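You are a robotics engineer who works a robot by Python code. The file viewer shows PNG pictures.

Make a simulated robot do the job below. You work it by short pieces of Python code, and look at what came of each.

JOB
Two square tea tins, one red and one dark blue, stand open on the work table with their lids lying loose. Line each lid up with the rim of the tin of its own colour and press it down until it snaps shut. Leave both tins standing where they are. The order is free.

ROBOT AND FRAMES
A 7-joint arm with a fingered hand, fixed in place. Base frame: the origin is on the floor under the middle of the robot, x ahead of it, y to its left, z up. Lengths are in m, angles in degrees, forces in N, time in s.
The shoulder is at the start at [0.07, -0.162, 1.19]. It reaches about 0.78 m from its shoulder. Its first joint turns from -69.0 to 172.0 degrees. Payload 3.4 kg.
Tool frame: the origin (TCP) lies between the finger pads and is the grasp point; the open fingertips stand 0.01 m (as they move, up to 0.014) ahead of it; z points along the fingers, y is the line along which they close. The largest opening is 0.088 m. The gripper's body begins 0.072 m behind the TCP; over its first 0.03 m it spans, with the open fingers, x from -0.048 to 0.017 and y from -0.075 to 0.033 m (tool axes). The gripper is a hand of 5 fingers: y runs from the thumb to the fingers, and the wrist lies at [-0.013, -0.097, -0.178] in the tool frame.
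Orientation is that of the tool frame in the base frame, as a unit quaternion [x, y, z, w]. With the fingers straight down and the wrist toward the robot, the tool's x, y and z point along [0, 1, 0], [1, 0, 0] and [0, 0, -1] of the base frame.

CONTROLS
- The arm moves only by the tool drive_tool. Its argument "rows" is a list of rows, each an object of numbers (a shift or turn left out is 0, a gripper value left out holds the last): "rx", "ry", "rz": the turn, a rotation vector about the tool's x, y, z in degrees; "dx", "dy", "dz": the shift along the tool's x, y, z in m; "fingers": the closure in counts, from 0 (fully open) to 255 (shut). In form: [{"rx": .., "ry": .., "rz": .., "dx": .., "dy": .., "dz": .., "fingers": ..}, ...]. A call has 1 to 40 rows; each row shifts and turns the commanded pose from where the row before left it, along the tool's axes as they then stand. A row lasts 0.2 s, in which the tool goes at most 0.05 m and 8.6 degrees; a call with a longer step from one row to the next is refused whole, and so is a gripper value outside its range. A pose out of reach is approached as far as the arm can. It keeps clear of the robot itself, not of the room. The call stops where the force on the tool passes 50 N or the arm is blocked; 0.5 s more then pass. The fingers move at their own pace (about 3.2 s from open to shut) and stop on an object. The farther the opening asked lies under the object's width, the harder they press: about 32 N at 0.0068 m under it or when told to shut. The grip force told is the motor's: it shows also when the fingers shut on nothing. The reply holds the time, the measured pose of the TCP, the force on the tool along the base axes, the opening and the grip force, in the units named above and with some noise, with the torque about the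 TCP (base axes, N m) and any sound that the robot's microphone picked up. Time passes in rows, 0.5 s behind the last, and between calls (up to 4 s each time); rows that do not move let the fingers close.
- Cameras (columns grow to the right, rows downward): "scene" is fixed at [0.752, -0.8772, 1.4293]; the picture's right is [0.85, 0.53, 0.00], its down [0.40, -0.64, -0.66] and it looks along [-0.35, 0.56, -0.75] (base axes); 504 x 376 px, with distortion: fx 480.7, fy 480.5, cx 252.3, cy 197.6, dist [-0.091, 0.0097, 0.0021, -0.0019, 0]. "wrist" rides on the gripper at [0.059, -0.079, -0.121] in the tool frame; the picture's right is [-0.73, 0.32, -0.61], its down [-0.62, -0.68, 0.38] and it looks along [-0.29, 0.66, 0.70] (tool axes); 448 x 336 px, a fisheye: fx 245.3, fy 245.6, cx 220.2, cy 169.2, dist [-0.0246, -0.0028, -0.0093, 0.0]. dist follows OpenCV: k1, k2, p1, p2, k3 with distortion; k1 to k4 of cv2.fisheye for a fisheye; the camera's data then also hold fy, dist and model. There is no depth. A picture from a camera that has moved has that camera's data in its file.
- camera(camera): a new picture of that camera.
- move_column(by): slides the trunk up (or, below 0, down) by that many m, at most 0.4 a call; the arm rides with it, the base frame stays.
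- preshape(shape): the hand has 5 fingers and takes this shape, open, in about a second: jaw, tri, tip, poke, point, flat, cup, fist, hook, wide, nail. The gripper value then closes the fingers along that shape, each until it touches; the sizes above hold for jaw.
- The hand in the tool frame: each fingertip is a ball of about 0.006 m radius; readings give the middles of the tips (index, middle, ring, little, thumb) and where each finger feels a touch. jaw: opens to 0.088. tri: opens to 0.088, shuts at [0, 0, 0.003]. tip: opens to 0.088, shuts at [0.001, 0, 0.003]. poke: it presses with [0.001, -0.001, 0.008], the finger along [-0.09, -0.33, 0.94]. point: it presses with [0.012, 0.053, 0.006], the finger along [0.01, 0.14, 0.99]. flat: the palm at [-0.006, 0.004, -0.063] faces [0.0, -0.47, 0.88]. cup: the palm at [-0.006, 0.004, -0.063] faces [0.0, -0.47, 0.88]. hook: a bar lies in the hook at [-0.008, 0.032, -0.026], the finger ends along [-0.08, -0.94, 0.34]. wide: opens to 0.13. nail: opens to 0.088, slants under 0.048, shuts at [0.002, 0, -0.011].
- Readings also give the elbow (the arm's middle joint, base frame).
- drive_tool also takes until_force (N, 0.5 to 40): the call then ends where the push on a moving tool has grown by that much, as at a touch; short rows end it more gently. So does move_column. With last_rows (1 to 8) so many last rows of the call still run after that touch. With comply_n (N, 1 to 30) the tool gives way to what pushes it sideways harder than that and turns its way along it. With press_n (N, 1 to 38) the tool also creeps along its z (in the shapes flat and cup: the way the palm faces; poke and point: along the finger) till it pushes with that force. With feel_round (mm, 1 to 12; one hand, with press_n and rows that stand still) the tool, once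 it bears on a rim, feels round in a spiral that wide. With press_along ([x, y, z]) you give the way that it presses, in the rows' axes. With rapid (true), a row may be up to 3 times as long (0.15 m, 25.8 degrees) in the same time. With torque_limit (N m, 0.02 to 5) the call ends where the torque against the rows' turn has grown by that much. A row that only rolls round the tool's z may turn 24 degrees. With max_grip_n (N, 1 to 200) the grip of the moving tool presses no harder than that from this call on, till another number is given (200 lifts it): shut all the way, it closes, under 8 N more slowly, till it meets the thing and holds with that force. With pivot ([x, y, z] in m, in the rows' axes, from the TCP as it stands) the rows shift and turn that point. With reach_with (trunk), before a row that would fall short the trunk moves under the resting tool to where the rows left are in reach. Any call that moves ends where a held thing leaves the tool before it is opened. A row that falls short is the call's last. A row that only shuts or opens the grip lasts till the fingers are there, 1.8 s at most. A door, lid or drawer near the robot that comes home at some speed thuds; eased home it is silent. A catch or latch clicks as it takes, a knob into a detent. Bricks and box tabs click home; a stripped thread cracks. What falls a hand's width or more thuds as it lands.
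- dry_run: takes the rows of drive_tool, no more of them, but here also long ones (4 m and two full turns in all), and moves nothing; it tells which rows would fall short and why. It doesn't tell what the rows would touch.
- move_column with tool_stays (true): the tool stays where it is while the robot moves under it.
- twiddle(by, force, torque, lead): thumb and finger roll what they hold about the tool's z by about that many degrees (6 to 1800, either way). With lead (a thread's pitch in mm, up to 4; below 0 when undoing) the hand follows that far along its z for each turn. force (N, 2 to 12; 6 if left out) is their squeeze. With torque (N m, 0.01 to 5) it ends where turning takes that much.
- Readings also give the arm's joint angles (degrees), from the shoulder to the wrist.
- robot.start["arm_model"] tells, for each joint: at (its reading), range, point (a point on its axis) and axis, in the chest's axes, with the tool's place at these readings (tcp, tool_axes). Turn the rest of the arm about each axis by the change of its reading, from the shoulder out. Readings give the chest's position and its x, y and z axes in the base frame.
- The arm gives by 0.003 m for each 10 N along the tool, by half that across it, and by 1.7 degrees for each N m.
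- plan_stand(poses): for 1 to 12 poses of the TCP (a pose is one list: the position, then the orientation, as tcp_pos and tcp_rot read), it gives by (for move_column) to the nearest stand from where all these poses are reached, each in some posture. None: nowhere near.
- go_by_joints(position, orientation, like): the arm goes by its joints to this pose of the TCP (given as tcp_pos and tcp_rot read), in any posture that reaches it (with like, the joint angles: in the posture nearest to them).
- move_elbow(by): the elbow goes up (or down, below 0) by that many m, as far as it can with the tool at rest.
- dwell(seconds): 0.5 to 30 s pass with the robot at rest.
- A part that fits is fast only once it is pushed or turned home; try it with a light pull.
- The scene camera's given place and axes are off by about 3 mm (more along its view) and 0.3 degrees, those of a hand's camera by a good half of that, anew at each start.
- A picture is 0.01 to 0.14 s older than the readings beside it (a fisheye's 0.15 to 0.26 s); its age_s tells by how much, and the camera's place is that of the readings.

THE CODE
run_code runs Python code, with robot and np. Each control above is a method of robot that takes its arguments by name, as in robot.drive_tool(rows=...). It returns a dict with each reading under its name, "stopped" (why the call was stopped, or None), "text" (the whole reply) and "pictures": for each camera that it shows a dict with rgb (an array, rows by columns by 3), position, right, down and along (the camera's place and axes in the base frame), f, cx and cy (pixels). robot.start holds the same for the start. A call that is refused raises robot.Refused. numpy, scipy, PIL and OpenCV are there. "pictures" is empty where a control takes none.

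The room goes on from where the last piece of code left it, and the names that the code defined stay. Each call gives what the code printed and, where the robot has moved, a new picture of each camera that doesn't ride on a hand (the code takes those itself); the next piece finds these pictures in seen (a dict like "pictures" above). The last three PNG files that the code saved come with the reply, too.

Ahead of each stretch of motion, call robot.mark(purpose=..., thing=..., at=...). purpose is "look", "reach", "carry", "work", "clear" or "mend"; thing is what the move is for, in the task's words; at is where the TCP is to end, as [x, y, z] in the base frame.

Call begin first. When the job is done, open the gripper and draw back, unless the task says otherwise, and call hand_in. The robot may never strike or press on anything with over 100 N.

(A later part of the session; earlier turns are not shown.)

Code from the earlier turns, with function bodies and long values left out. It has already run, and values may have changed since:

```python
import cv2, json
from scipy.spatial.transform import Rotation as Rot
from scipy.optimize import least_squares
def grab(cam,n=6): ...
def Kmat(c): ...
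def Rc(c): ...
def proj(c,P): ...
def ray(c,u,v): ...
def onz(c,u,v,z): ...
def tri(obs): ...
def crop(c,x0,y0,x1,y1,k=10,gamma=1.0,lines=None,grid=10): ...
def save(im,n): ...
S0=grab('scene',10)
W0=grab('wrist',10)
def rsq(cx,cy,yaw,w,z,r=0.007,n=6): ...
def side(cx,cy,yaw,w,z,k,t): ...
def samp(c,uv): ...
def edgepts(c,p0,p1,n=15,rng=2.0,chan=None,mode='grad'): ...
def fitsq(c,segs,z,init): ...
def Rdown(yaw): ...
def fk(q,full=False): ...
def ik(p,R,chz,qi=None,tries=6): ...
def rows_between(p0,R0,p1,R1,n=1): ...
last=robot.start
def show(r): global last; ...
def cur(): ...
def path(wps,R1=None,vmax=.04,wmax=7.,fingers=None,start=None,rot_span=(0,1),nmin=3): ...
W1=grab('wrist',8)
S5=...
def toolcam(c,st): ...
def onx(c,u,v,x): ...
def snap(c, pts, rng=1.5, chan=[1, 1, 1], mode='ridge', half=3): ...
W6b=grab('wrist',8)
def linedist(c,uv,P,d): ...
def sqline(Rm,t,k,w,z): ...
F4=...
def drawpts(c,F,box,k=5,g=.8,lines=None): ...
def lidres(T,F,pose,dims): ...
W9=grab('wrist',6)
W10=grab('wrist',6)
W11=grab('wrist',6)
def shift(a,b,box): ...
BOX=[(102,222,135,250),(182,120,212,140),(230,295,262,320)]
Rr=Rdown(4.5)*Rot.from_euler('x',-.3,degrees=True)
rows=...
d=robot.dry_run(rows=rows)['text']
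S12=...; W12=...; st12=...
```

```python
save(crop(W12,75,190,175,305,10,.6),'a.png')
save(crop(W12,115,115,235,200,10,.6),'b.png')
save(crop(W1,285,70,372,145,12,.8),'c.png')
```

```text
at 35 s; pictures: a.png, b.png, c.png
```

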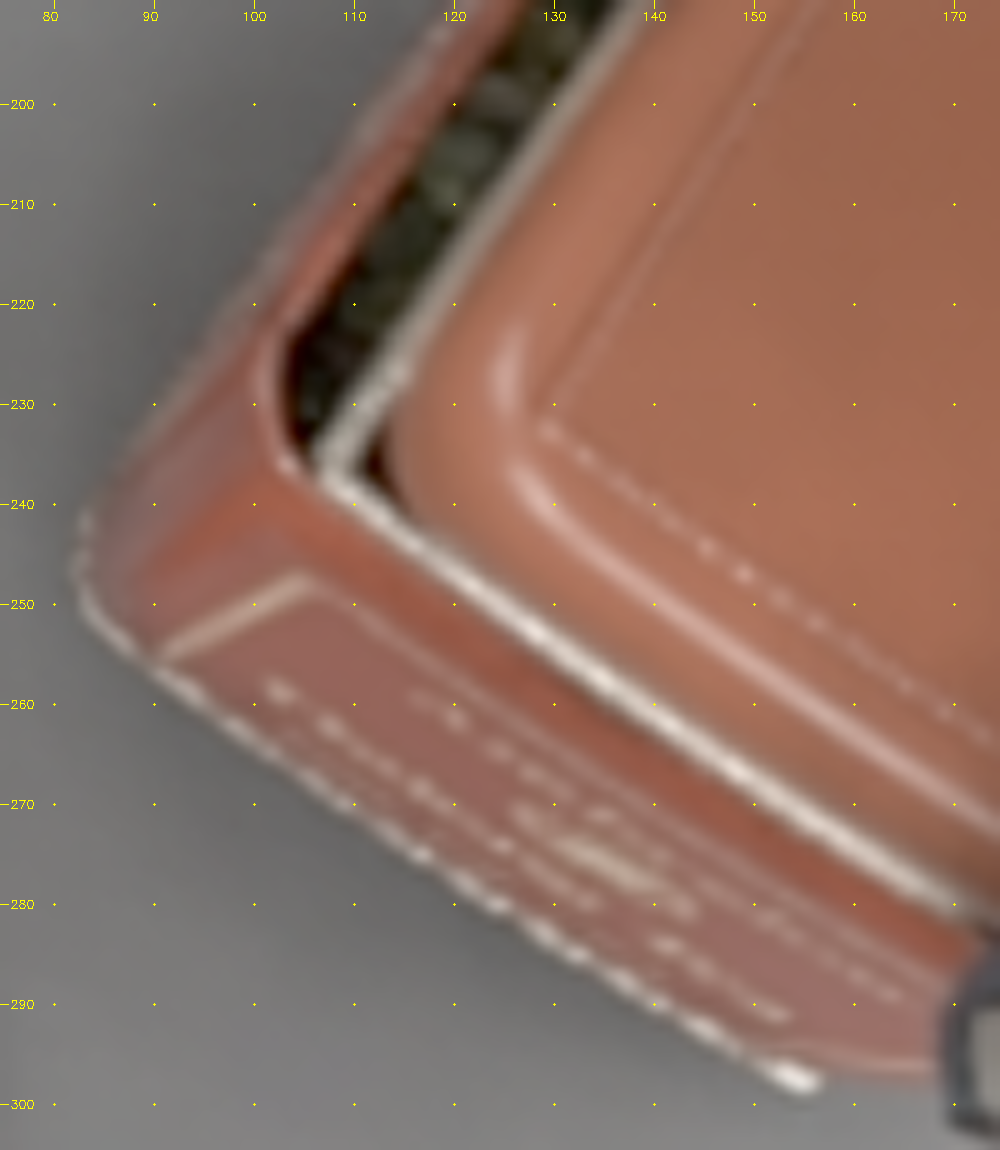

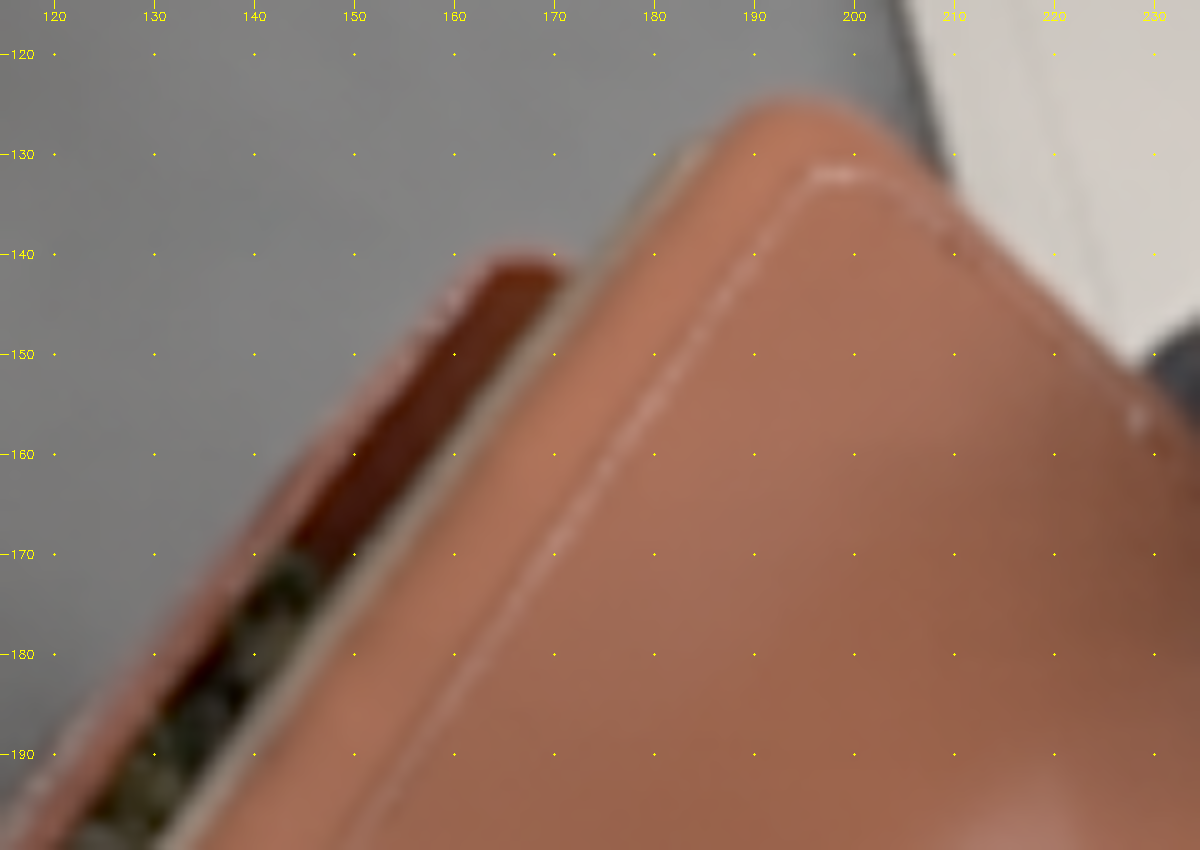

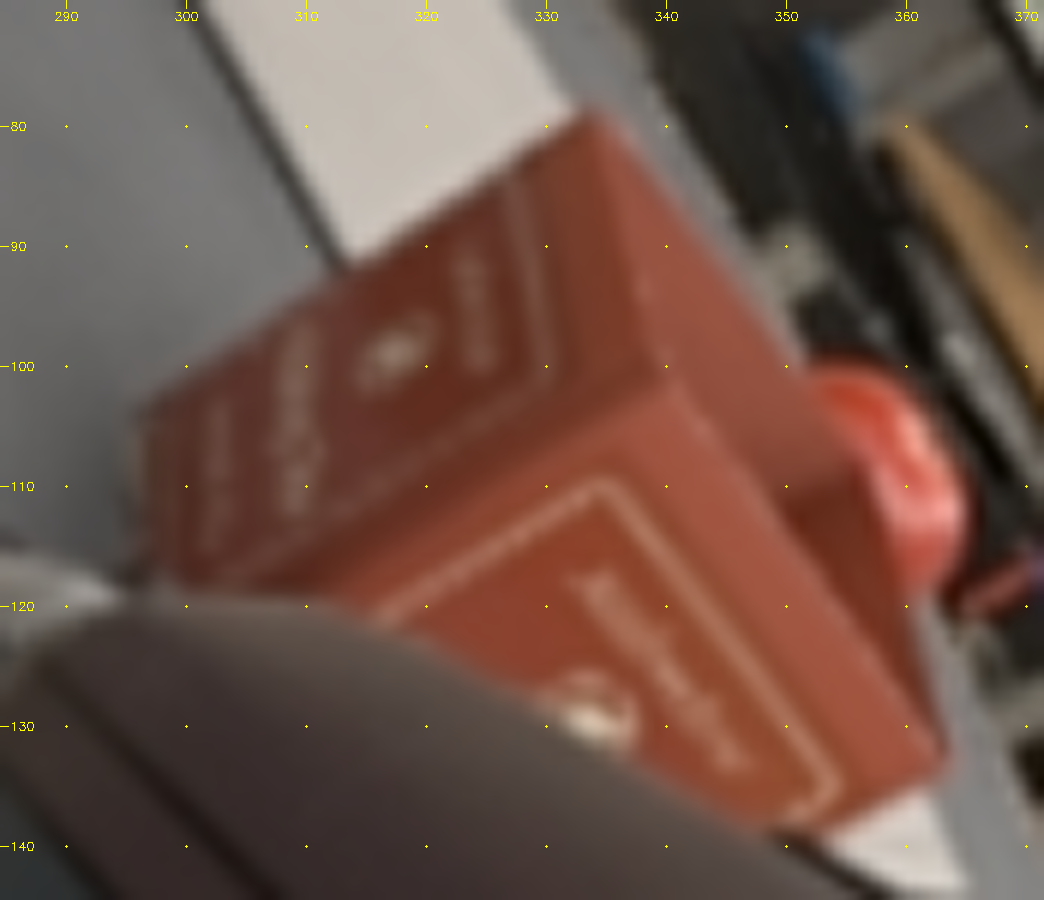

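```python
PAR={};PICS={};OBS=[];OBJ={};EXTRA=[]
def par(n,v,s): PAR[n]=[np.atleast_1d(np.array(v,float)),np.broadcast_to(np.array(s,float),np.shape(np.atleast_1d(v))).copy()]
par('sc',[0]*6,[.002,.002,.004,.2,.2,.2]);par('wc',[0]*6,[.0012,.0012,.002,.13,.13,.13])
par('zt',.619,.001)
def pic(n,c,s=None):
    PICS[n]=c
    if c['model']=='fisheye': par('e'+n,[0]*6,s or [.0007]*3+[.08]*3)
def campose(n,V):
    c=PICS[n];R=Rc(c).T;e=V['wc']+V['e'+n] if c['model']=='fisheye' else V['sc']
    return c['position']+R@e[:3],R@Rot.from_rotvec(e[3:],degrees=True).as_matrix()
def fixed(n,V):
    c=dict(PICS[n]);p,R=campose(n,V);c['position']=p;c['right'],c['down'],c['along']=R.T;return c
def obs(n,o,ring,uv,s=.4):
    c=PICS[n];uv=np.array(uv,float);R=Rc(c)
    D=np.array([[R@ray(c,u+a,v+b) for u,v in uv] for a,b in ((0,0),(.05,0),(0,.05))])
    OBS.append((n,o,ring,uv,D,s))
def sdf(P,w,r):
    q=np.abs(P)-(w/2-r);return np.linalg.norm(np.maximum(q,0),axis=-1)+np.minimum(q.max(-1),0)-r
def resid(V,split=False):
    out=[];C={n:campose(n,V) for n in PICS};O={o:f(V) for o,f in OBJ.items()}
    for n,o,ring,uv,D,s in OBS:
        p,R=C[n];t,Ro,rings=O[o];w,z,r=rings[ring]
        pl=Ro.T@(p-t);Dl=D@(Ro.T@R).T
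        P=pl[:2]+Dl[...,:2]*((z-pl[2])/Dl[...,2])[...,None];d=sdf(P,w,r)
        out.append(d[0]/(np.hypot(d[1]-d[0],d[2]-d[0])/.05)/s)
    if split: return out
    for f in EXTRA: out.append(np.atleast_1d(f(V)))
    for n,(v,s) in PAR.items(): out.append((V[n]-v)/s)
    return np.concatenate(out)
def solve(V0=None,verbose=True):
    names=list(PAR);sz=np.cumsum([0]+[len(PAR[n][0]) for n in names])
    un=lambda x:{n:x[sz[i]:sz[i+1]] for i,n in enumerate(names)}
    x0=np.concatenate([(V0[n] if V0 and n in V0 else PAR[n][0]) for n in names])
    f=least_squares(lambda x:resid(un(x)),x0,x_scale='jac',loss='soft_l1',f_scale=1.5,diff_step=None,max_nfev=40)
    sd=un(np.sqrt(np.diag(np.linalg.inv(f.jac.T@f.jac))));V=un(f.x)
    if verbose:
        for o,r in zip(OBS,resid(V,True)): print(o[:3],np.round(r*o[5],1))
    return V,sd
Rz=lambda a:Rot.from_euler('z',a,degrees=True).as_matrix()
def lidrings(d): return {'b':(d[0],.0008,1e-4),'r':(d[1],d[2],.004)}
def tinrings(d): return {'o':(d[0],d[1],d[4]),'i':(d[0]-2*d[2],d[1],d[4]-d[2]),'m':(d[0]-d[2],d[1],d[4]-d[2]/2),'b':(d[0]+d[3],.001,d[4])}
def flatlid(n,dn,init): 
    par(n,init,[.05,.05,10]);OBJ[n]=lambda V:(np.r_[V[n][:2],V['zt']],Rz(V[n][2]),lidrings(V[dn]))
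def freelid(n,dn,init):
    par(n,init,[.05,.05,.05,3,3,10]);OBJ[n]=lambda V:(V[n][:3],Rot.from_rotvec(np.r_[V[n][3:5],0],degrees=True).as_matrix()@Rz(V[n][5]),lidrings(V[dn]))
def tin(n,dn,init):
    par(n,init,[.05,.05,10]);OBJ[n]=lambda V:(np.r_[V[n][:2],V['zt']],Rz(V[n][2]),tinrings(V[dn]))
par('dRL',[.099,.0875,.012],[.01,.01,.005]);par('dRT',[.095,.106,.001,.002,.007],[.01,.01,.0005,.001,.002])
tin('RT','dRT',[.592,-.485,4.1]);flatlid('A','dRL',[.295,-.594,45.2]);flatlid('B','dRL',[.2955,-.594,45.8]);flatlid('C','dRL',[.333,-.582,56]);freelid('E','dRL',[.592,-.498,.749,0,0,4])
for n in ['S0','S5','S12','W0','W1','W4','W6b','W12']: pic(n,globals()[n])
RGc=[1,-.5,-.5]
obs('S0','RT','o',snap(S0,[(288,256.4),(307,264.5),(326,272.9)],mode='grad',chan=RGc));obs('S0','RT','o',snap(S0,[(261,288.5),(270,273),(278.7,258.4)],mode='grad',chan=RGc))
obs('S0','RT','i',snap(S0,[(264,298.6),(283,307.3),(303,316.7)],mode='grad',chan=[1,0,0]));obs('S0','RT','i',snap(S0,[(312,313.5),(320,298),(327.5,283.5)],mode='grad',chan=[1,0,0],rng=1))
obs('S0','RT','b',snap(S0,[(261,327),(280,336),(299,345)]))
obs('W1','RT','o',snap(W1,[(337,82),(343,90),(349,97.5)],mode='grad',chan=RGc));obs('W1','RT','i',snap(W1,[(352,115.5),(360,127.5)],mode='grad',chan=[1,0,0]));obs('W1','RT','m',snap(W1,[(335.7,84),(339,97)],mode='grad',chan=[1,0,0]))
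obs('W12','RT','b',snap(W12,[(94,258.7),(110,270.3),(130,283.5),(148,294)]))
obs('W12','RT','i',snap(W12,[(108,218),(122,197),(139,173),(158,148.3)],mode='grad',chan=[1,0,0]))
obs('W12','RT','i',[(102.6,228),(103.6,233.5),(105.3,235.5),(166,140.3),(170,141)],.6)
obs('W12','E','b',snap(W12,[(113,228),(130,202),(150,173.3),(168,148.5)]));obs('W12','E','b',snap(W12,[(113,241.5),(135,257.5),(165,277.5)]));obs('W12','E','b',snap(W12,[(218,306.5),(232,313.3)]))
obs('W12','E','r',snap(W12,[(134,223),(155,189),(172,166),(188,142.5)]));obs('W12','E','r',snap(W12,[(135,237),(160,254.5),(183,269)]));obs('W12','E','r',snap(W12,[(209,139),(226,155.5)],mode='valley'),.7);obs('W12','E','r',snap(W12,[(258,278),(254,293)],mode='valley'),.7)
obs('S12','E','b',snap(S12,[(257,294.5),(280,305),(302,315.5)]));obs('S12','E','b',snap(S12,[(310.5,313),(313,308)],half=1));obs('S12','E','b',[(329.5,275)],.6);obs('S12','E','r',snap(S12,[(263,292),(280,300.3),(297,308.6)],rng=1),.6)
for (n,k),uv in F4.items(): obs('W4','B',n,uv,.7 if n=='r' and k in(1,2) else .4)
obs('W6b','C','b',snap(W6b,[(109,237),(130,204),(152,172),(171,145.5)]));obs('W6b','C','b',snap(W6b,[(111,247.5),(145,270),(178,290)]))
obs('W6b','C','r',snap(W6b,[(128,230),(145,203)],rng=1));obs('W6b','C','r',snap(W6b,[(203,150),(228,172),(250,193)],mode='valley'),.7)
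obs('S5','C','b',snap(S5,[(137,317),(156,309.7),(175,302.5)]))
obs('S5','C','r',snap(S5,[(123,283),(130,305)],mode='valley',rng=1),.6)
obs('S0','A','b',snap(S0,[(112,309.7),(132,306),(152,301.6)]));obs('S0','A','r',snap(S0,[(106.2,274),(107.3,297)],mode='valley',rng=1),.6);obs('S0','A','r',snap(S0,[(151,270),(153,289)],mode='valley',rng=1),.6)
obs('W0','A','b',snap(W0,[(231.5,287),(237,303),(242,318)]));obs('W1','A','b',snap(W1,[(307.5,274),(313.5,296),(319.5,319)]));obs('W1','A','b',snap(W1,[(309,266.3),(316,261.3)],half=2))
V,SD=solve()
for n in V: print(n,V[n],SD[n])
```

```text
('S0', 'RT', 'o') [-0.1  0.   0.1]
('S0', 'RT', 'o') [0.1 0.3 0. ]
('S0', 'RT', 'i') [ 0.2 -0.  -0. ]
('S0', 'RT', 'i') [0.1 0.1 0.1]
('S0', 'RT', 'b') [-0.1 -0.  -0.2]
('W1', 'RT', 'o') [-0.  -0.  -0.1]
('W1', 'RT', 'i') [-0.4 -0.4]
('W1', 'RT', 'm') [0.4 0.1]
('W12', 'RT', 'b') [-0.1  0.   0.   0. ]
('W12', 'RT', 'i') [-0.1  0.2 -0.1 -0.1]
('W12', 'RT', 'i') [-0.2  0.2 -0.2  0.1 -0.3]
('W12', 'E', 'b') [-0.   0.4 -0.   0. ]
('W12', 'E', 'b') [0.1 0.  0.1]
('W12', 'E', 'b') [ 0.  -0.2]
('W12', 'E', 'r') [-0.   0.1 -0.3 -0.3]
('W12', 'E', 'r') [ 0.2 -0.  -0.3]
('W12', 'E', 'r') [ 0.3 -0.7]
('W12', 'E', 'r') [ 0.1 -0. ]
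('S12', 'E', 'b') [-0.4 -0.4 -0.7]
('S12', 'E', 'b') [-0.1 -0. ]
('S12', 'E', 'b') [0.]
('S12', 'E', 'r') [2.  1.9 2. ]
('W4', 'B', 'b') [-0.4  0.1  0.1  0.1]
('W4', 'B', 'b') [-0.   0.3 -0.5  0.3  0.3]
('W4', 'B', 'r') [0.  0.1 0.1]
('W4', 'B', 'r') [-0.1 -0.3]
('W4', 'B', 'r') [-0.2 -0.2]
('W4', 'B', 'r') [0.2 0.6]
('W6b', 'C', 'b') [-0.4 -0.   0.  -0. ]
('W6b', 'C', 'b') [-0.1 -0.   0.1]
('W6b', 'C', 'r') [0.3 0. ]
('W6b', 'C', 'r') [-0.1  2.4 -1.2]
('S5', 'C', 'b') [ 0.   0.1 -0. ]
('S5', 'C', 'r') [-0.2 -0.2]
('S0', 'A', 'b') [ 0. -0.  0.]
('S0', 'A', 'r') [-0.1  0.1]
('S0', 'A', 'r') [-0.2 -0.1]
('W0', 'A', 'b') [ 0.1 -0.   0. ]
('W1', 'A', 'b') [ 0.1 -0.1 -0.1]
('W1', 'A', 'b') [0.  0.1]
sc [ 0.0004  0.0008 -0.0025 -0.1773  0.0447  0.2143] [0.0017 0.0018 0.0033 0.1289 0.1174 0.1741]
wc [-0.0016  0.0002 -0.      0.0052  0.0101  0.1445] [0.0013 0.001  0.0013 0.1086 0.1042 0.1335]
zt [0.6197] [0.001]
dRL [0.1006 0.0876 0.0098] [0.0007 0.0005 0.0008]
dRT [0.0958 0.1054 0.001  0.0015 0.0081] [0.0007 0.0009 0.0004 0.0009 0.0008]
RT [ 0.5931 -0.4879  3.6909] [0.0014 0.0014 0.2495]
A [ 0.2948 -0.5956 45.1328] [0.0015 0.0016 0.5423]
B [ 0.2964 -0.595  44.5072] [0.0013 0.0016 0.2103]
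C [ 0.3336 -0.5843 55.8892] [0.0013 0.0015 0.2544]
E [ 0.5901 -0.4958  0.7493  1.9608  1.0482  3.5438] [0.0014 0.0014 0.0013 0.5231 0.5264 0.2071]
eW0 [ 0.0002 -0.0001  0.      0.007   0.0206 -0.0123] [0.0006 0.0007 0.0007 0.0795 0.075  0.0779]
eW1 [-0.      0.0007 -0.     -0.0485  0.0002  0.0503] [0.0006 0.0008 0.0007 0.0821 0.0737 0.0843]
eW4 [-0.0002  0.0001  0.0003  0.0095  0.0012  0.0075] [0.0007 0.0007 0.0007 0.0794 0.079  0.0796]
eW6b [-0.0001 -0.0004  0.      0.0125 -0.0036  0.0006] [0.0006 0.0007 0.0006 0.0796 0.0788 0.0797]
eW12 [-0.0003 -0.0003 -0.0003  0.0183 -0.0145  0.0018] [0.0007 0.0006 0.0007 0.0785 0.0794 0.0787]
at 35 s; pictures: none, as the robot has not moved
```

```python
OBS[:]=[o for o in OBS if o[:3]!=('S12','E','r') and not(o[:3]==('W6b','C','r') and len(o[3])==3)]
V,SD=solve(V,False)
for n in ['dRL','dRT','RT','E','zt']: print(n,V[n],SD[n])
def goal(V,lid,tn,dn,gap,st):
    t,Ro,_=OBJ[lid](V);tt,Rt,_=OBJ[tn](V)
    D=Rot.from_matrix(Rt@Ro.T);p=np.array(st['tcp_pos']);R=Rot.from_quat(st['tcp_rot'])
    return tt+[0,0,V[dn][1]+gap]+D.apply(p-t),D*R,D.as_rotvec(degrees=True)
g,Rg,dr=goal(V,'E','RT','dRT',.005,st12);print(g,dr)
rows=path([g],Rg,vmax=.007,nmin=4)+[dict()]
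d=robot.dry_run(rows=rows)['text'];print(len(rows),d)
if d.startswith('every') and np.abs(dr).max()<3.5:
    show(robot.drive_tool(rows=rows))
    W13=grab('wrist',10);S13=grab('scene',10);st13=last
    print([shift(W12,W13,x) for x in BOX])
    save(crop(W13,60,100,300,336,5,.7),'a.png')
    save(crop(S13,245,245,345,355,10,.8),'b.png')
```

```text
dRL [0.1    0.0872 0.0106] [0.0007 0.0005 0.0009]
dRT [0.0957 0.1057 0.001  0.0014 0.0081] [0.0007 0.0009 0.0004 0.0009 0.0008]
RT [ 0.5932 -0.4877  3.6743] [0.0014 0.0014 0.2483]
E [ 0.5902 -0.4953  0.7491  1.654   0.7557  3.56  ] [0.0014 0.0014 0.0013 0.5192 0.5162 0.2038]
zt [0.6196] [0.001]
[ 0.5935 -0.4869  0.7384] [-1.6532 -0.7574  0.1144]
6 every row is in reach
fingertips at the last pose, as now bent (base frame): [[0.647, -0.477, 0.74], [0.649, -0.491, 0.738], [0.65, -0.505, 0.742], [0.643, -0.518, 0.756], [0.54, -0.49, 0.738]]
time_s: 36.0
tcp_pos: [0.5932, -0.4875, 0.7383]
tcp_rot: [0.675, 0.738, -0.004, 0.014]
ft_force: [0.0, -0.2, -0.6]
wrist_torque: [-0.03, -0.01, 0.01]
opening: 0.0965
finger_force: 10.3
shape: wide
fingertips: [[0.0052, 0.054, 0.0001], [-0.0089, 0.0546, 0.0006], [-0.0233, 0.0536, -0.0019], [-0.0357, 0.0461, -0.0162], [0.0015, -0.0546, -0.0018]]
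touch: [[0.005, 0.0504, -0.0012], [-0.0087, 0.0502, 0.0008], [-0.0234, 0.0501, 0.0], -, [0.0003, -0.0511, -0.0022]]
joint angles: [52.9, 46.0, -16.7, 41.9, 58.5, -62.9, -32.8]
elbow: [0.2612, -0.3776, 0.9107]
joints allow a turn about the tool's z of: [100.0, -10.0]
trunk travel left (down, up): [-0.506, 0.434]
chest position: [0.0008, -0.0027, 1.0185]
chest axes: [[1.0, 0.0, -0.0009], [0.0, 1.0, 0.0024], [0.0009, -0.0024, 1.0]]
[(array([-0.6,  1.4]), 0.82), (array([11.2, 11.4]), 0.96), (array([0. , 0.8]), 0.94)]
at 36 s; pictures: scene, a.png, b.png
```

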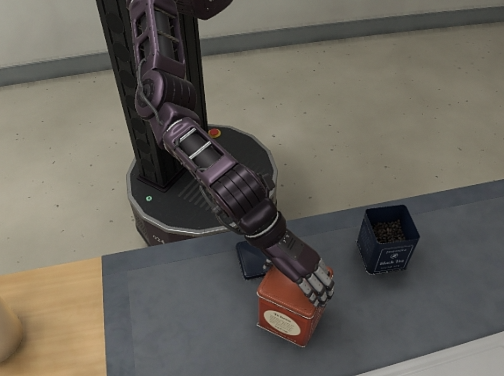

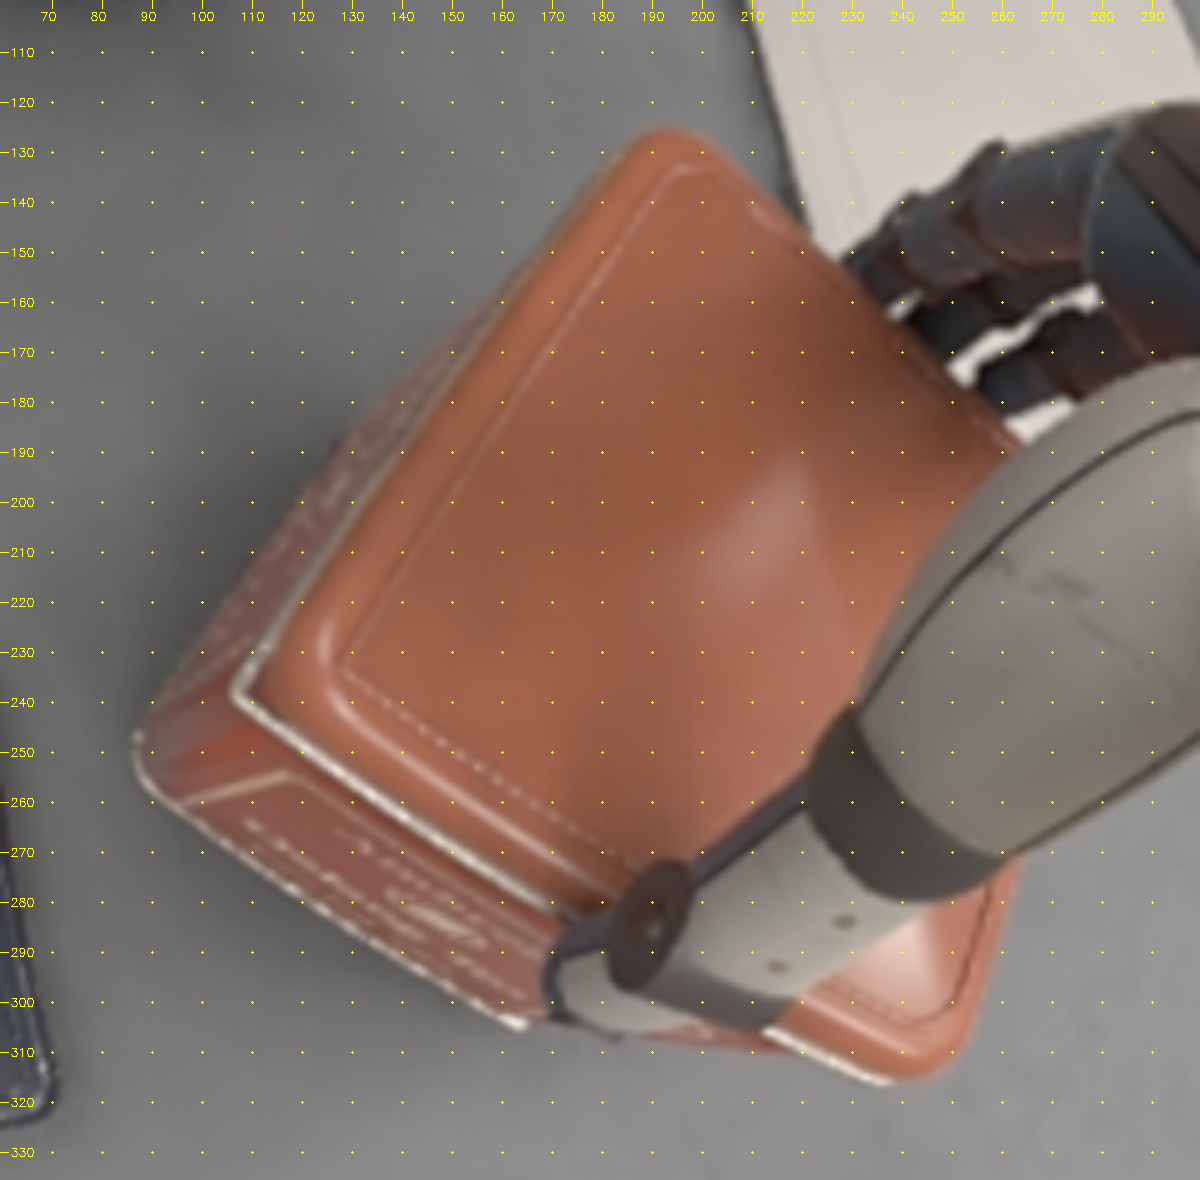

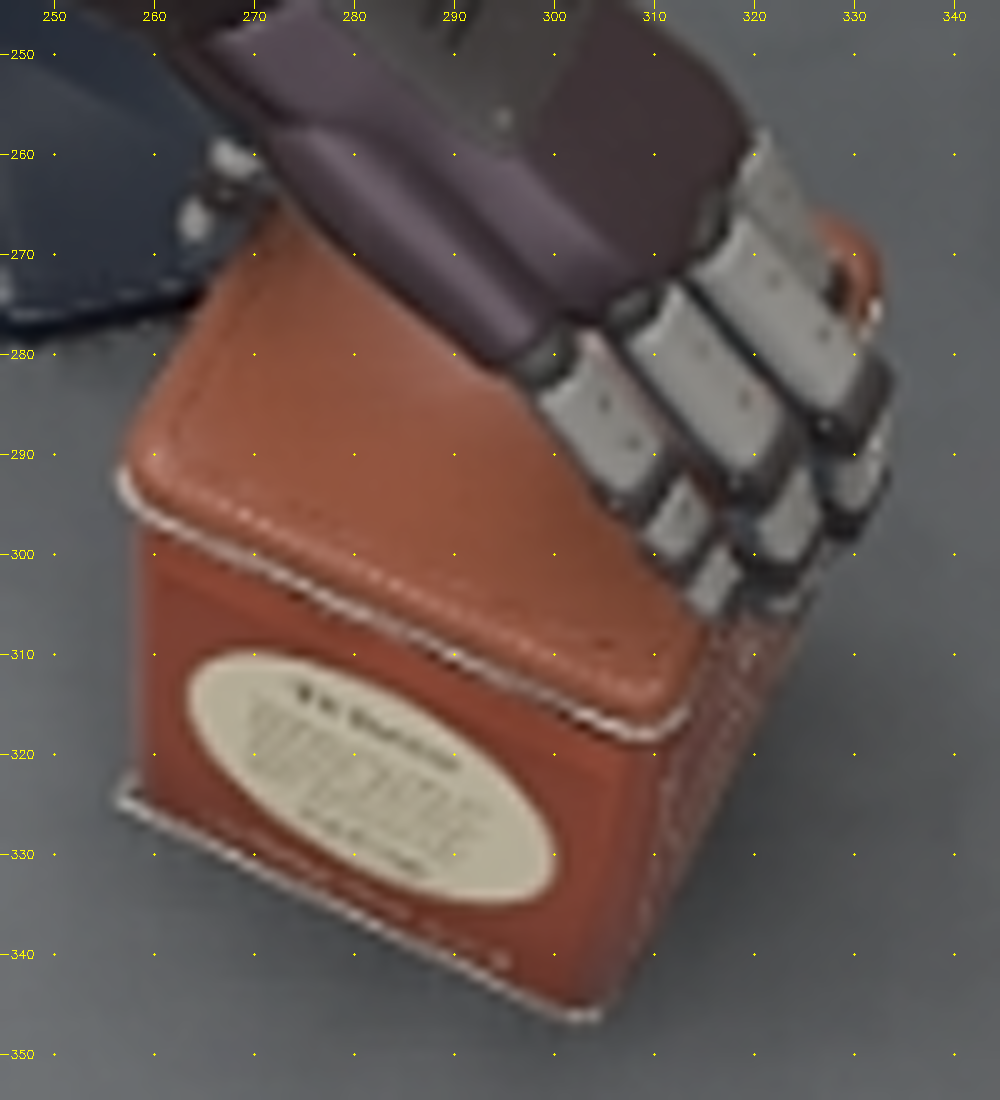

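```python
for n in ['S13','W13']: pic(n,globals()[n])
freelid('F','dRL',[.593,-.488,.730,0,0,3.7])
par('zl',.089,.01)
OBJ['RT']=lambda V:(np.r_[V['RT'][:2],V['zt']],Rz(V['RT'][2]),{**tinrings(V['dRT']),'l':(V['dRT'][0],V['zl'][0],.001)})
obs('W12','RT','l',snap(W12,[(110,251),(135,268.3),(162,284.5)]));obs('W13','RT','l',snap(W13,[(122,257.3),(142,271),(165,285)]))
obs('W13','RT','b',snap(W13,[(98,263),(120,278.5),(140,291),(157,300.5)]));obs('W13','RT','b',[(86.7,250),(88.3,255.7)],.6);obs('W12','RT','b',[(82.6,246),(84.3,251.5)],.6)
obs('W13','F','b',snap(W13,[(112.3,229),(129.3,203),(149.3,174),(167.3,149.3)]));obs('W13','F','b',snap(W13,[(113,243),(135,258.7),(165,278.7)]));obs('W13','F','b',snap(W13,[(218,307.7),(232,314.3)]))
obs('W13','F','r',snap(W13,[(133.3,224),(154.3,190),(171.3,167),(187.3,143)]));obs('W13','F','r',snap(W13,[(135,238.3),(160,255.7),(183,270)]));obs('W13','F','r',snap(W13,[(219,150.5),(227,158)],mode='valley'),.7);obs('W13','F','r',snap(W13,[(258,278),(254,293)],mode='valley'),.7)
obs('S13','F','b',snap(S13,[(260,296.7),(282,306.5),(304,316.8)]));obs('S13','F','b',[(312.6,316),(332.2,275.5)],.6)
V,SD=solve(V,False)
for o,r in list(zip(OBS,resid(V,True)))[-14:]: print(o[:3],np.round(r*o[5],1))
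for n in ['dRL','dRT','RT','E','F','zt','zl','eW12','eW13']: print(n,V[n],SD[n])
g,Rg,dr=goal(V,'F','RT','dRT',.001,st13);print(g-st13['tcp_pos'],dr)
def ringpts(V,o,ring):
    t,Ro,rg=OBJ[o](V);w,z,r=rg[ring];P=rsq(0,0,0,w,z,r)
    P=np.concatenate([np.linspace(a,b,8) for a,b in zip(P[:-1],P[1:])]);return t+P@Ro.T
LL=[ringpts(V,'RT','o'),ringpts(V,'F','r'),ringpts(V,'RT','b')]
save(crop(fixed('W13',V),60,100,300,336,5,.7,LL),'a.png');save(crop(fixed('S13',V),245,245,345,355,10,.8,LL),'b.png')
```

```text
('W12', 'RT', 'l') [ 0.  -0.1 -0. ]
('W13', 'RT', 'l') [ 0.1  0.  -0. ]
('W13', 'RT', 'b') [-0.1 -0.1 -0.1  0.1]
('W13', 'RT', 'b') [-0.2 -0.1]
('W12', 'RT', 'b') [-0.1 -0. ]
('W13', 'F', 'b') [-0.1  0.1 -0.4  2. ]
('W13', 'F', 'b') [-0.1 -0.1  0.1]
('W13', 'F', 'b') [ 0.2 -0.1]
('W13', 'F', 'r') [ 0.1  0.1 -0.1 -0.2]
('W13', 'F', 'r') [ 0.2  0.1 -0.3]
('W13', 'F', 'r') [-0.2  0.1]
('W13', 'F', 'r') [0.1 0. ]
('S13', 'F', 'b') [-0.1  0.1 -0. ]
('S13', 'F', 'b') [0.1 0.1]
dRL [0.1001 0.0872 0.0105] [0.0007 0.0005 0.0008]
dRT [0.0957 0.106  0.0008 0.0009 0.0084] [0.0007 0.0008 0.0004 0.0008 0.0007]
RT [ 0.5934 -0.4879  3.644 ] [0.0013 0.0013 0.2152]
E [ 0.5904 -0.4954  0.7494  1.6669  0.7318  3.5397] [0.0013 0.0013 0.0013 0.5063 0.5034 0.2035]
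F [ 0.5924 -0.4872  0.731  -0.0433 -0.0023  4.3104] [0.0013 0.0013 0.0013 0.584  0.4988 0.227 ]
zt [0.6196] [0.001]
zl [0.084] [0.0018]
eW12 [-0.0001 -0.0004 -0.0002  0.0242  0.0023 -0.0042] [0.0006 0.0005 0.0006 0.0764 0.0754 0.0776]
eW13 [-0.0003  0.     -0.0001 -0.0099 -0.026   0.0016] [0.0006 0.0005 0.0006 0.0753 0.0786 0.0782]
[ 0.001  -0.0007 -0.0044] [ 0.0433  0.0021 -0.6664]
at 36 s; pictures: a.png, b.png
```

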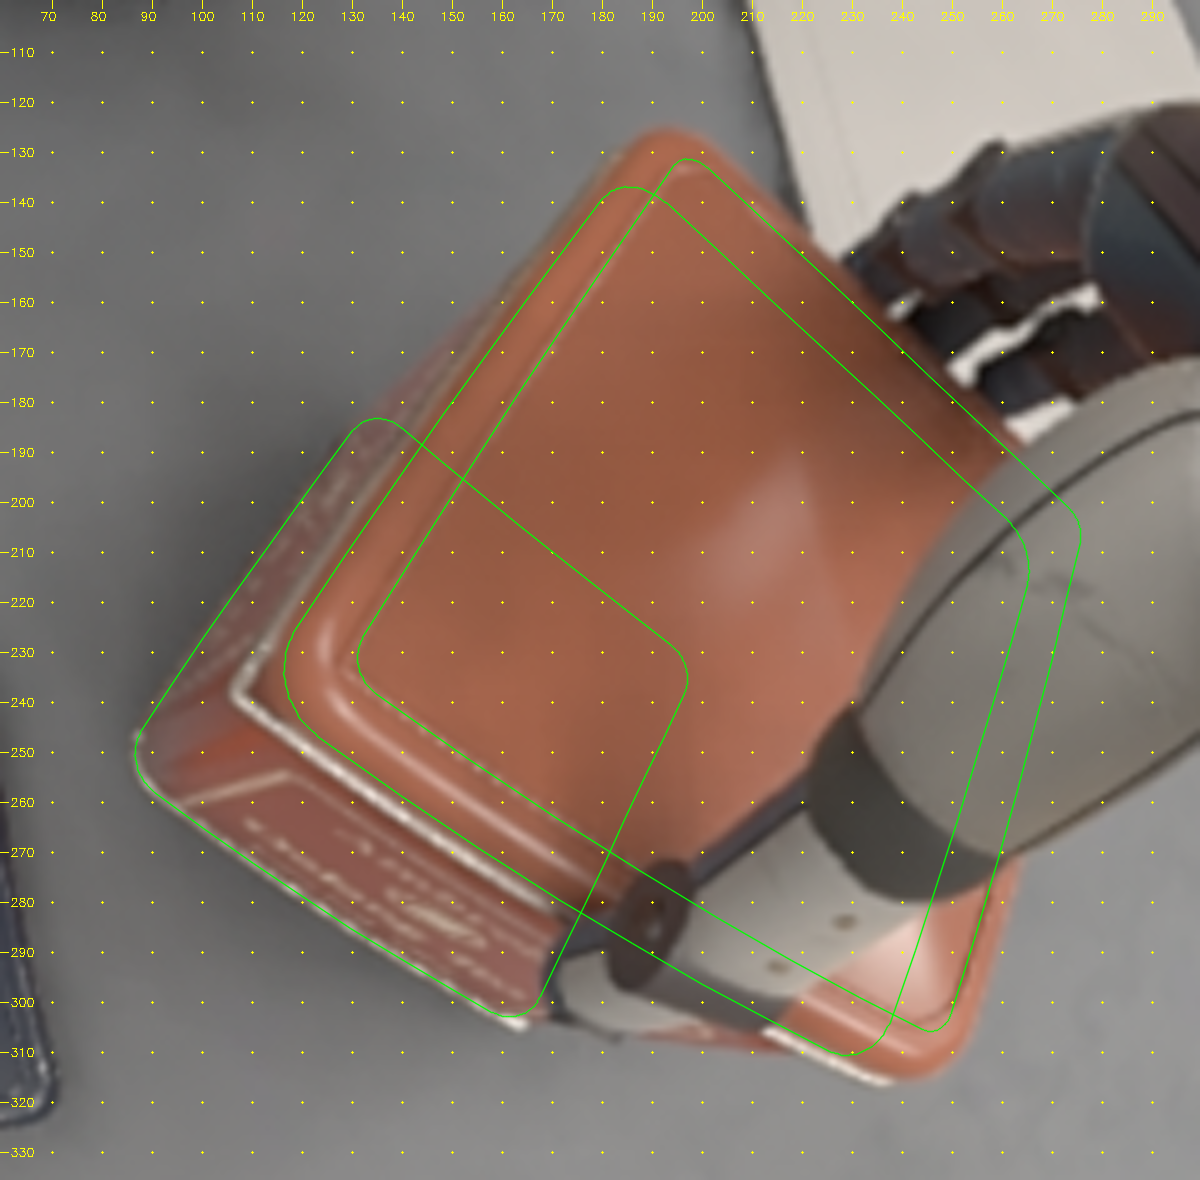

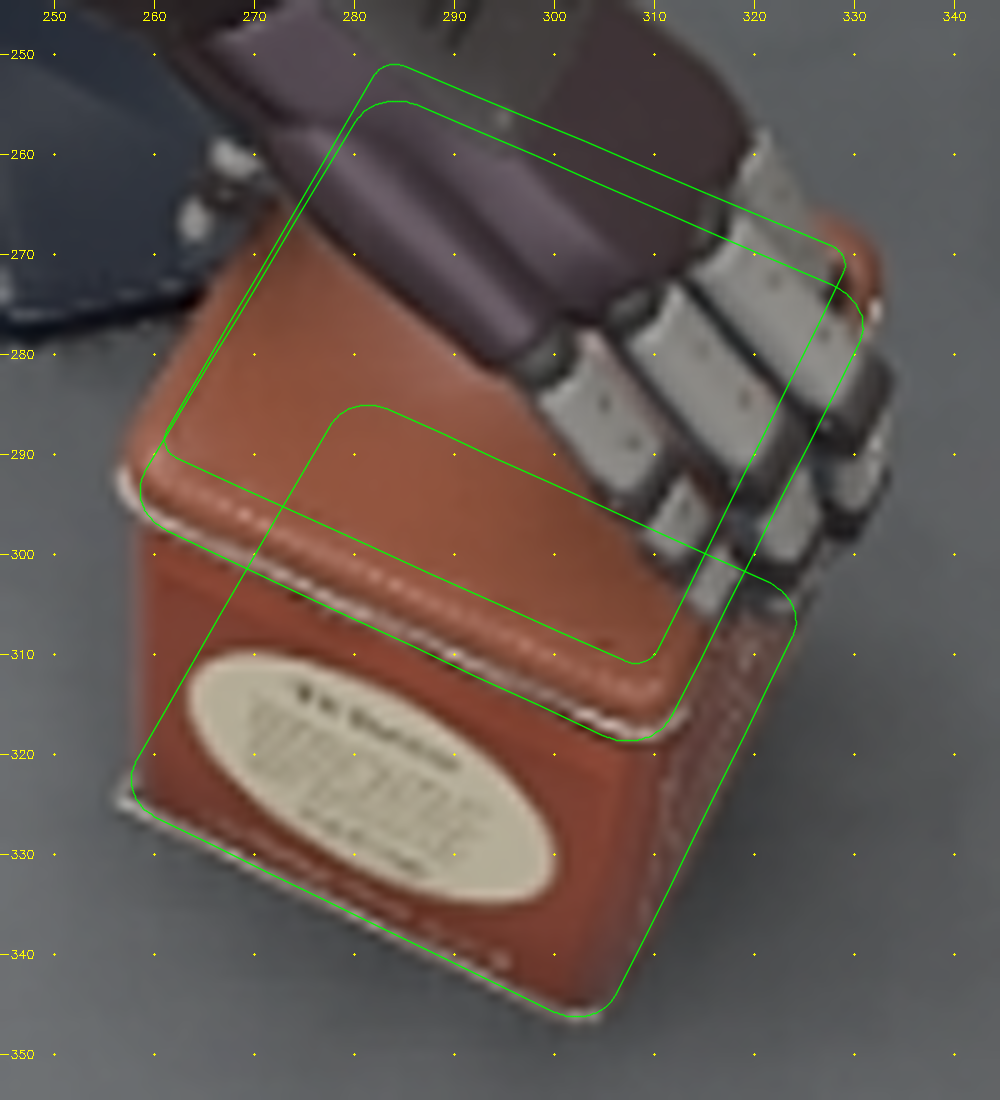

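```python
robot.mark(purpose='carry',thing='red lid',at=[.5942,-.4882,.728])
p,R=cur()
rows=rows_between(p,R,g+[0,0,.001],Rg,2)+rows_between(g+[0,0,.001],Rg,g-[0,0,.011],Rg,12)
show(robot.drive_tool(rows=rows,until_force=3))
W14=grab('wrist',10);S14=grab('scene',10);st14=last
print([shift(W13,W14,x) for x in BOX])
save(crop(W14,60,100,300,336,5,.7),'a.png')
save(crop(S14,245,245,345,355,10,.8),'b.png')
```

```text
time_s: 39.2
tcp_pos: [0.5943, -0.4871, 0.7265]
tcp_rot: [0.682, 0.731, -0.004, 0.013]
ft_force: [-1.4, -0.4, 0.1]
wrist_torque: [-0.01, 0.02, 0.04]
opening: 0.0966
finger_force: 10.1
shape: wide
fingertips: [[0.0052, 0.054, 0.0001], [-0.0089, 0.0546, 0.0006], [-0.0227, 0.0542, -0.001], [-0.0357, 0.0461, -0.0162], [0.0015, -0.0546, -0.0018]]
touch: [[0.0063, 0.0498, -0.0012], [-0.0088, 0.0507, 0.0012], [-0.0228, 0.0498, -0.0003], -, [0.0015, -0.051, -0.0021]]
joint angles: [52.8, 45.1, -16.6, 39.6, 58.1, -61.1, -33.3]
elbow: [0.2644, -0.377, 0.9078]
joints allow a turn about the tool's z of: [90.0, -10.0]
trunk travel left (down, up): [-0.506, 0.434]
chest position: [0.0006, -0.0025, 1.0184]
chest axes: [[1.0, 0.0, -0.0007], [0.0, 1.0, 0.0022], [0.0007, -0.0022, 1.0]]
stopped in row 13: the force on the tool changed by as much as was asked; the commanded pose now lies on the row's line, as far along as the tool got
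[(array([-0.4,  0.2]), 0.99), (array([ 0.2, -0.4]), 0.74), (array([-0.4,  0. ]), 0.96)]
at 39 s; pictures: scene, a.png, b.png
```

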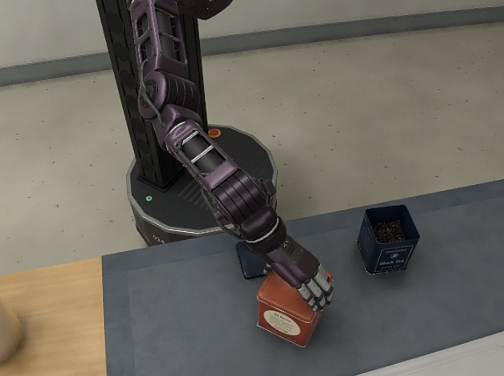

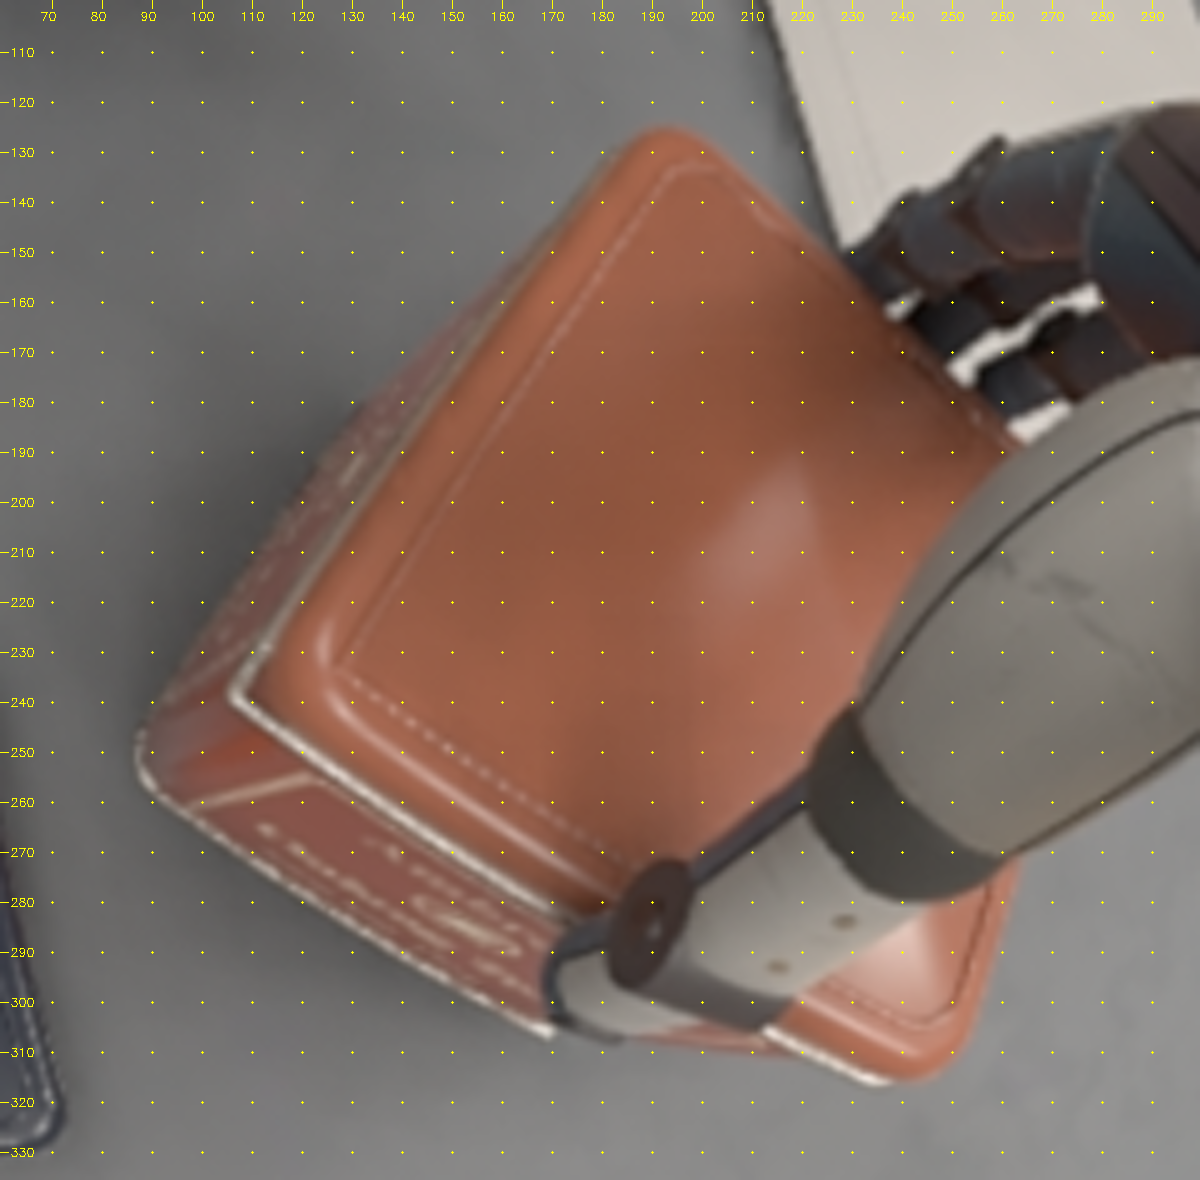

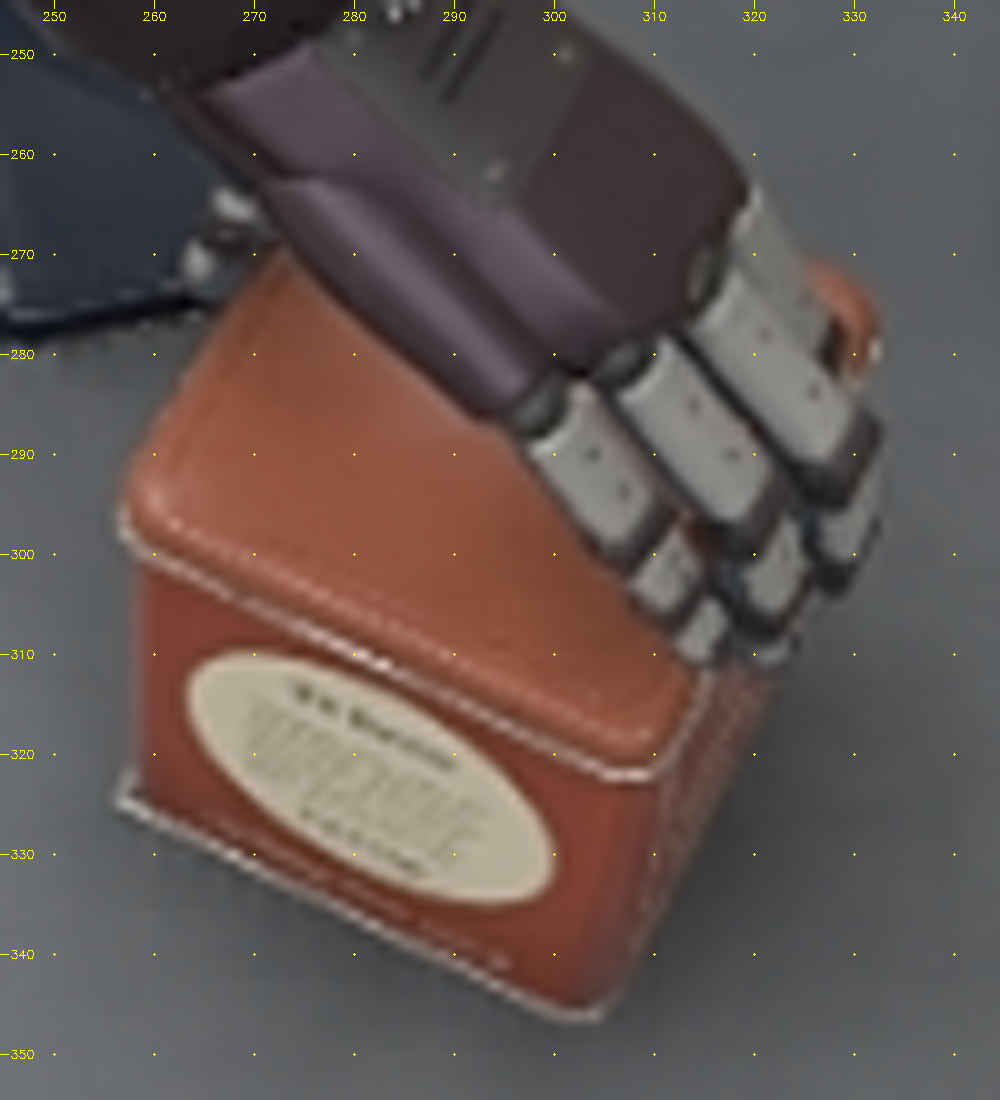

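```python
robot.mark(purpose='work',thing='red lid',at=[.594,-.4872,.722])
p,R=cur()
rows=rows_between(p,R,p+[-.0003,0,-.010],R,10);rows[0]['fingers']=100
show(robot.drive_tool(rows=rows,until_force=25,max_grip_n=28))
W15=grab('wrist',10);S15=grab('scene',10);st15=last
print([shift(W14,W15,x) for x in BOX], shift(S14,S15,(296,312,316,326)),shift(S14,S15,(253,288,272,306)),shift(S14,S15,(262,315,305,345)))
save(crop(W15,60,100,300,336,5,.7),'a.png')
save(crop(S15,245,245,345,355,10,.8),'b.png')
```

```text
time_s: 41.6
tcp_pos: [0.5941, -0.4881, 0.7255]
tcp_rot: [0.682, 0.731, -0.005, 0.014]
ft_force: [-3.9, 1.4, 14.6]
wrist_torque: [-0.03, 0.22, 0.01]
opening: 0.0871
finger_force: 27.5
shape: wide
fingertips: [[0.0059, 0.0538, -0.0005], [-0.0089, 0.0546, 0.0006], [-0.0227, 0.0542, -0.001], [-0.0357, 0.0461, -0.0162], [0.0015, -0.0533, -0.0001]]
touch: [[0.0064, 0.051, -0.001], [-0.0098, 0.0507, 0.0012], [-0.0228, 0.0492, -0.0002], -, [0.001, -0.05, -0.0035]]
joint angles: [53.9, 44.4, -16.7, 37.0, 58.1, -60.4, -34.9]
elbow: [0.2663, -0.3708, 0.9111]
joints allow a turn about the tool's z of: [90.0, 0.0]
trunk travel left (down, up): [-0.506, 0.434]
chest position: [-0.0019, -0.0015, 1.0205]
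chest axes: [[1.0, -0.0001, 0.002], [0.0001, 1.0, 0.0004], [-0.002, -0.0004, 1.0]]
heard: snap
[(array([ 0.6, -1.4]), 0.99), (array([ 0.2, -0.6]), 0.94), (array([-0.4, -1.4]), 0.97)] (array([0.2, 0.4]), 0.85) (array([0. , 0.2]), 0.85) (array([0., 0.]), 0.99)
at 42 s; pictures: scene, a.png, b.png
```

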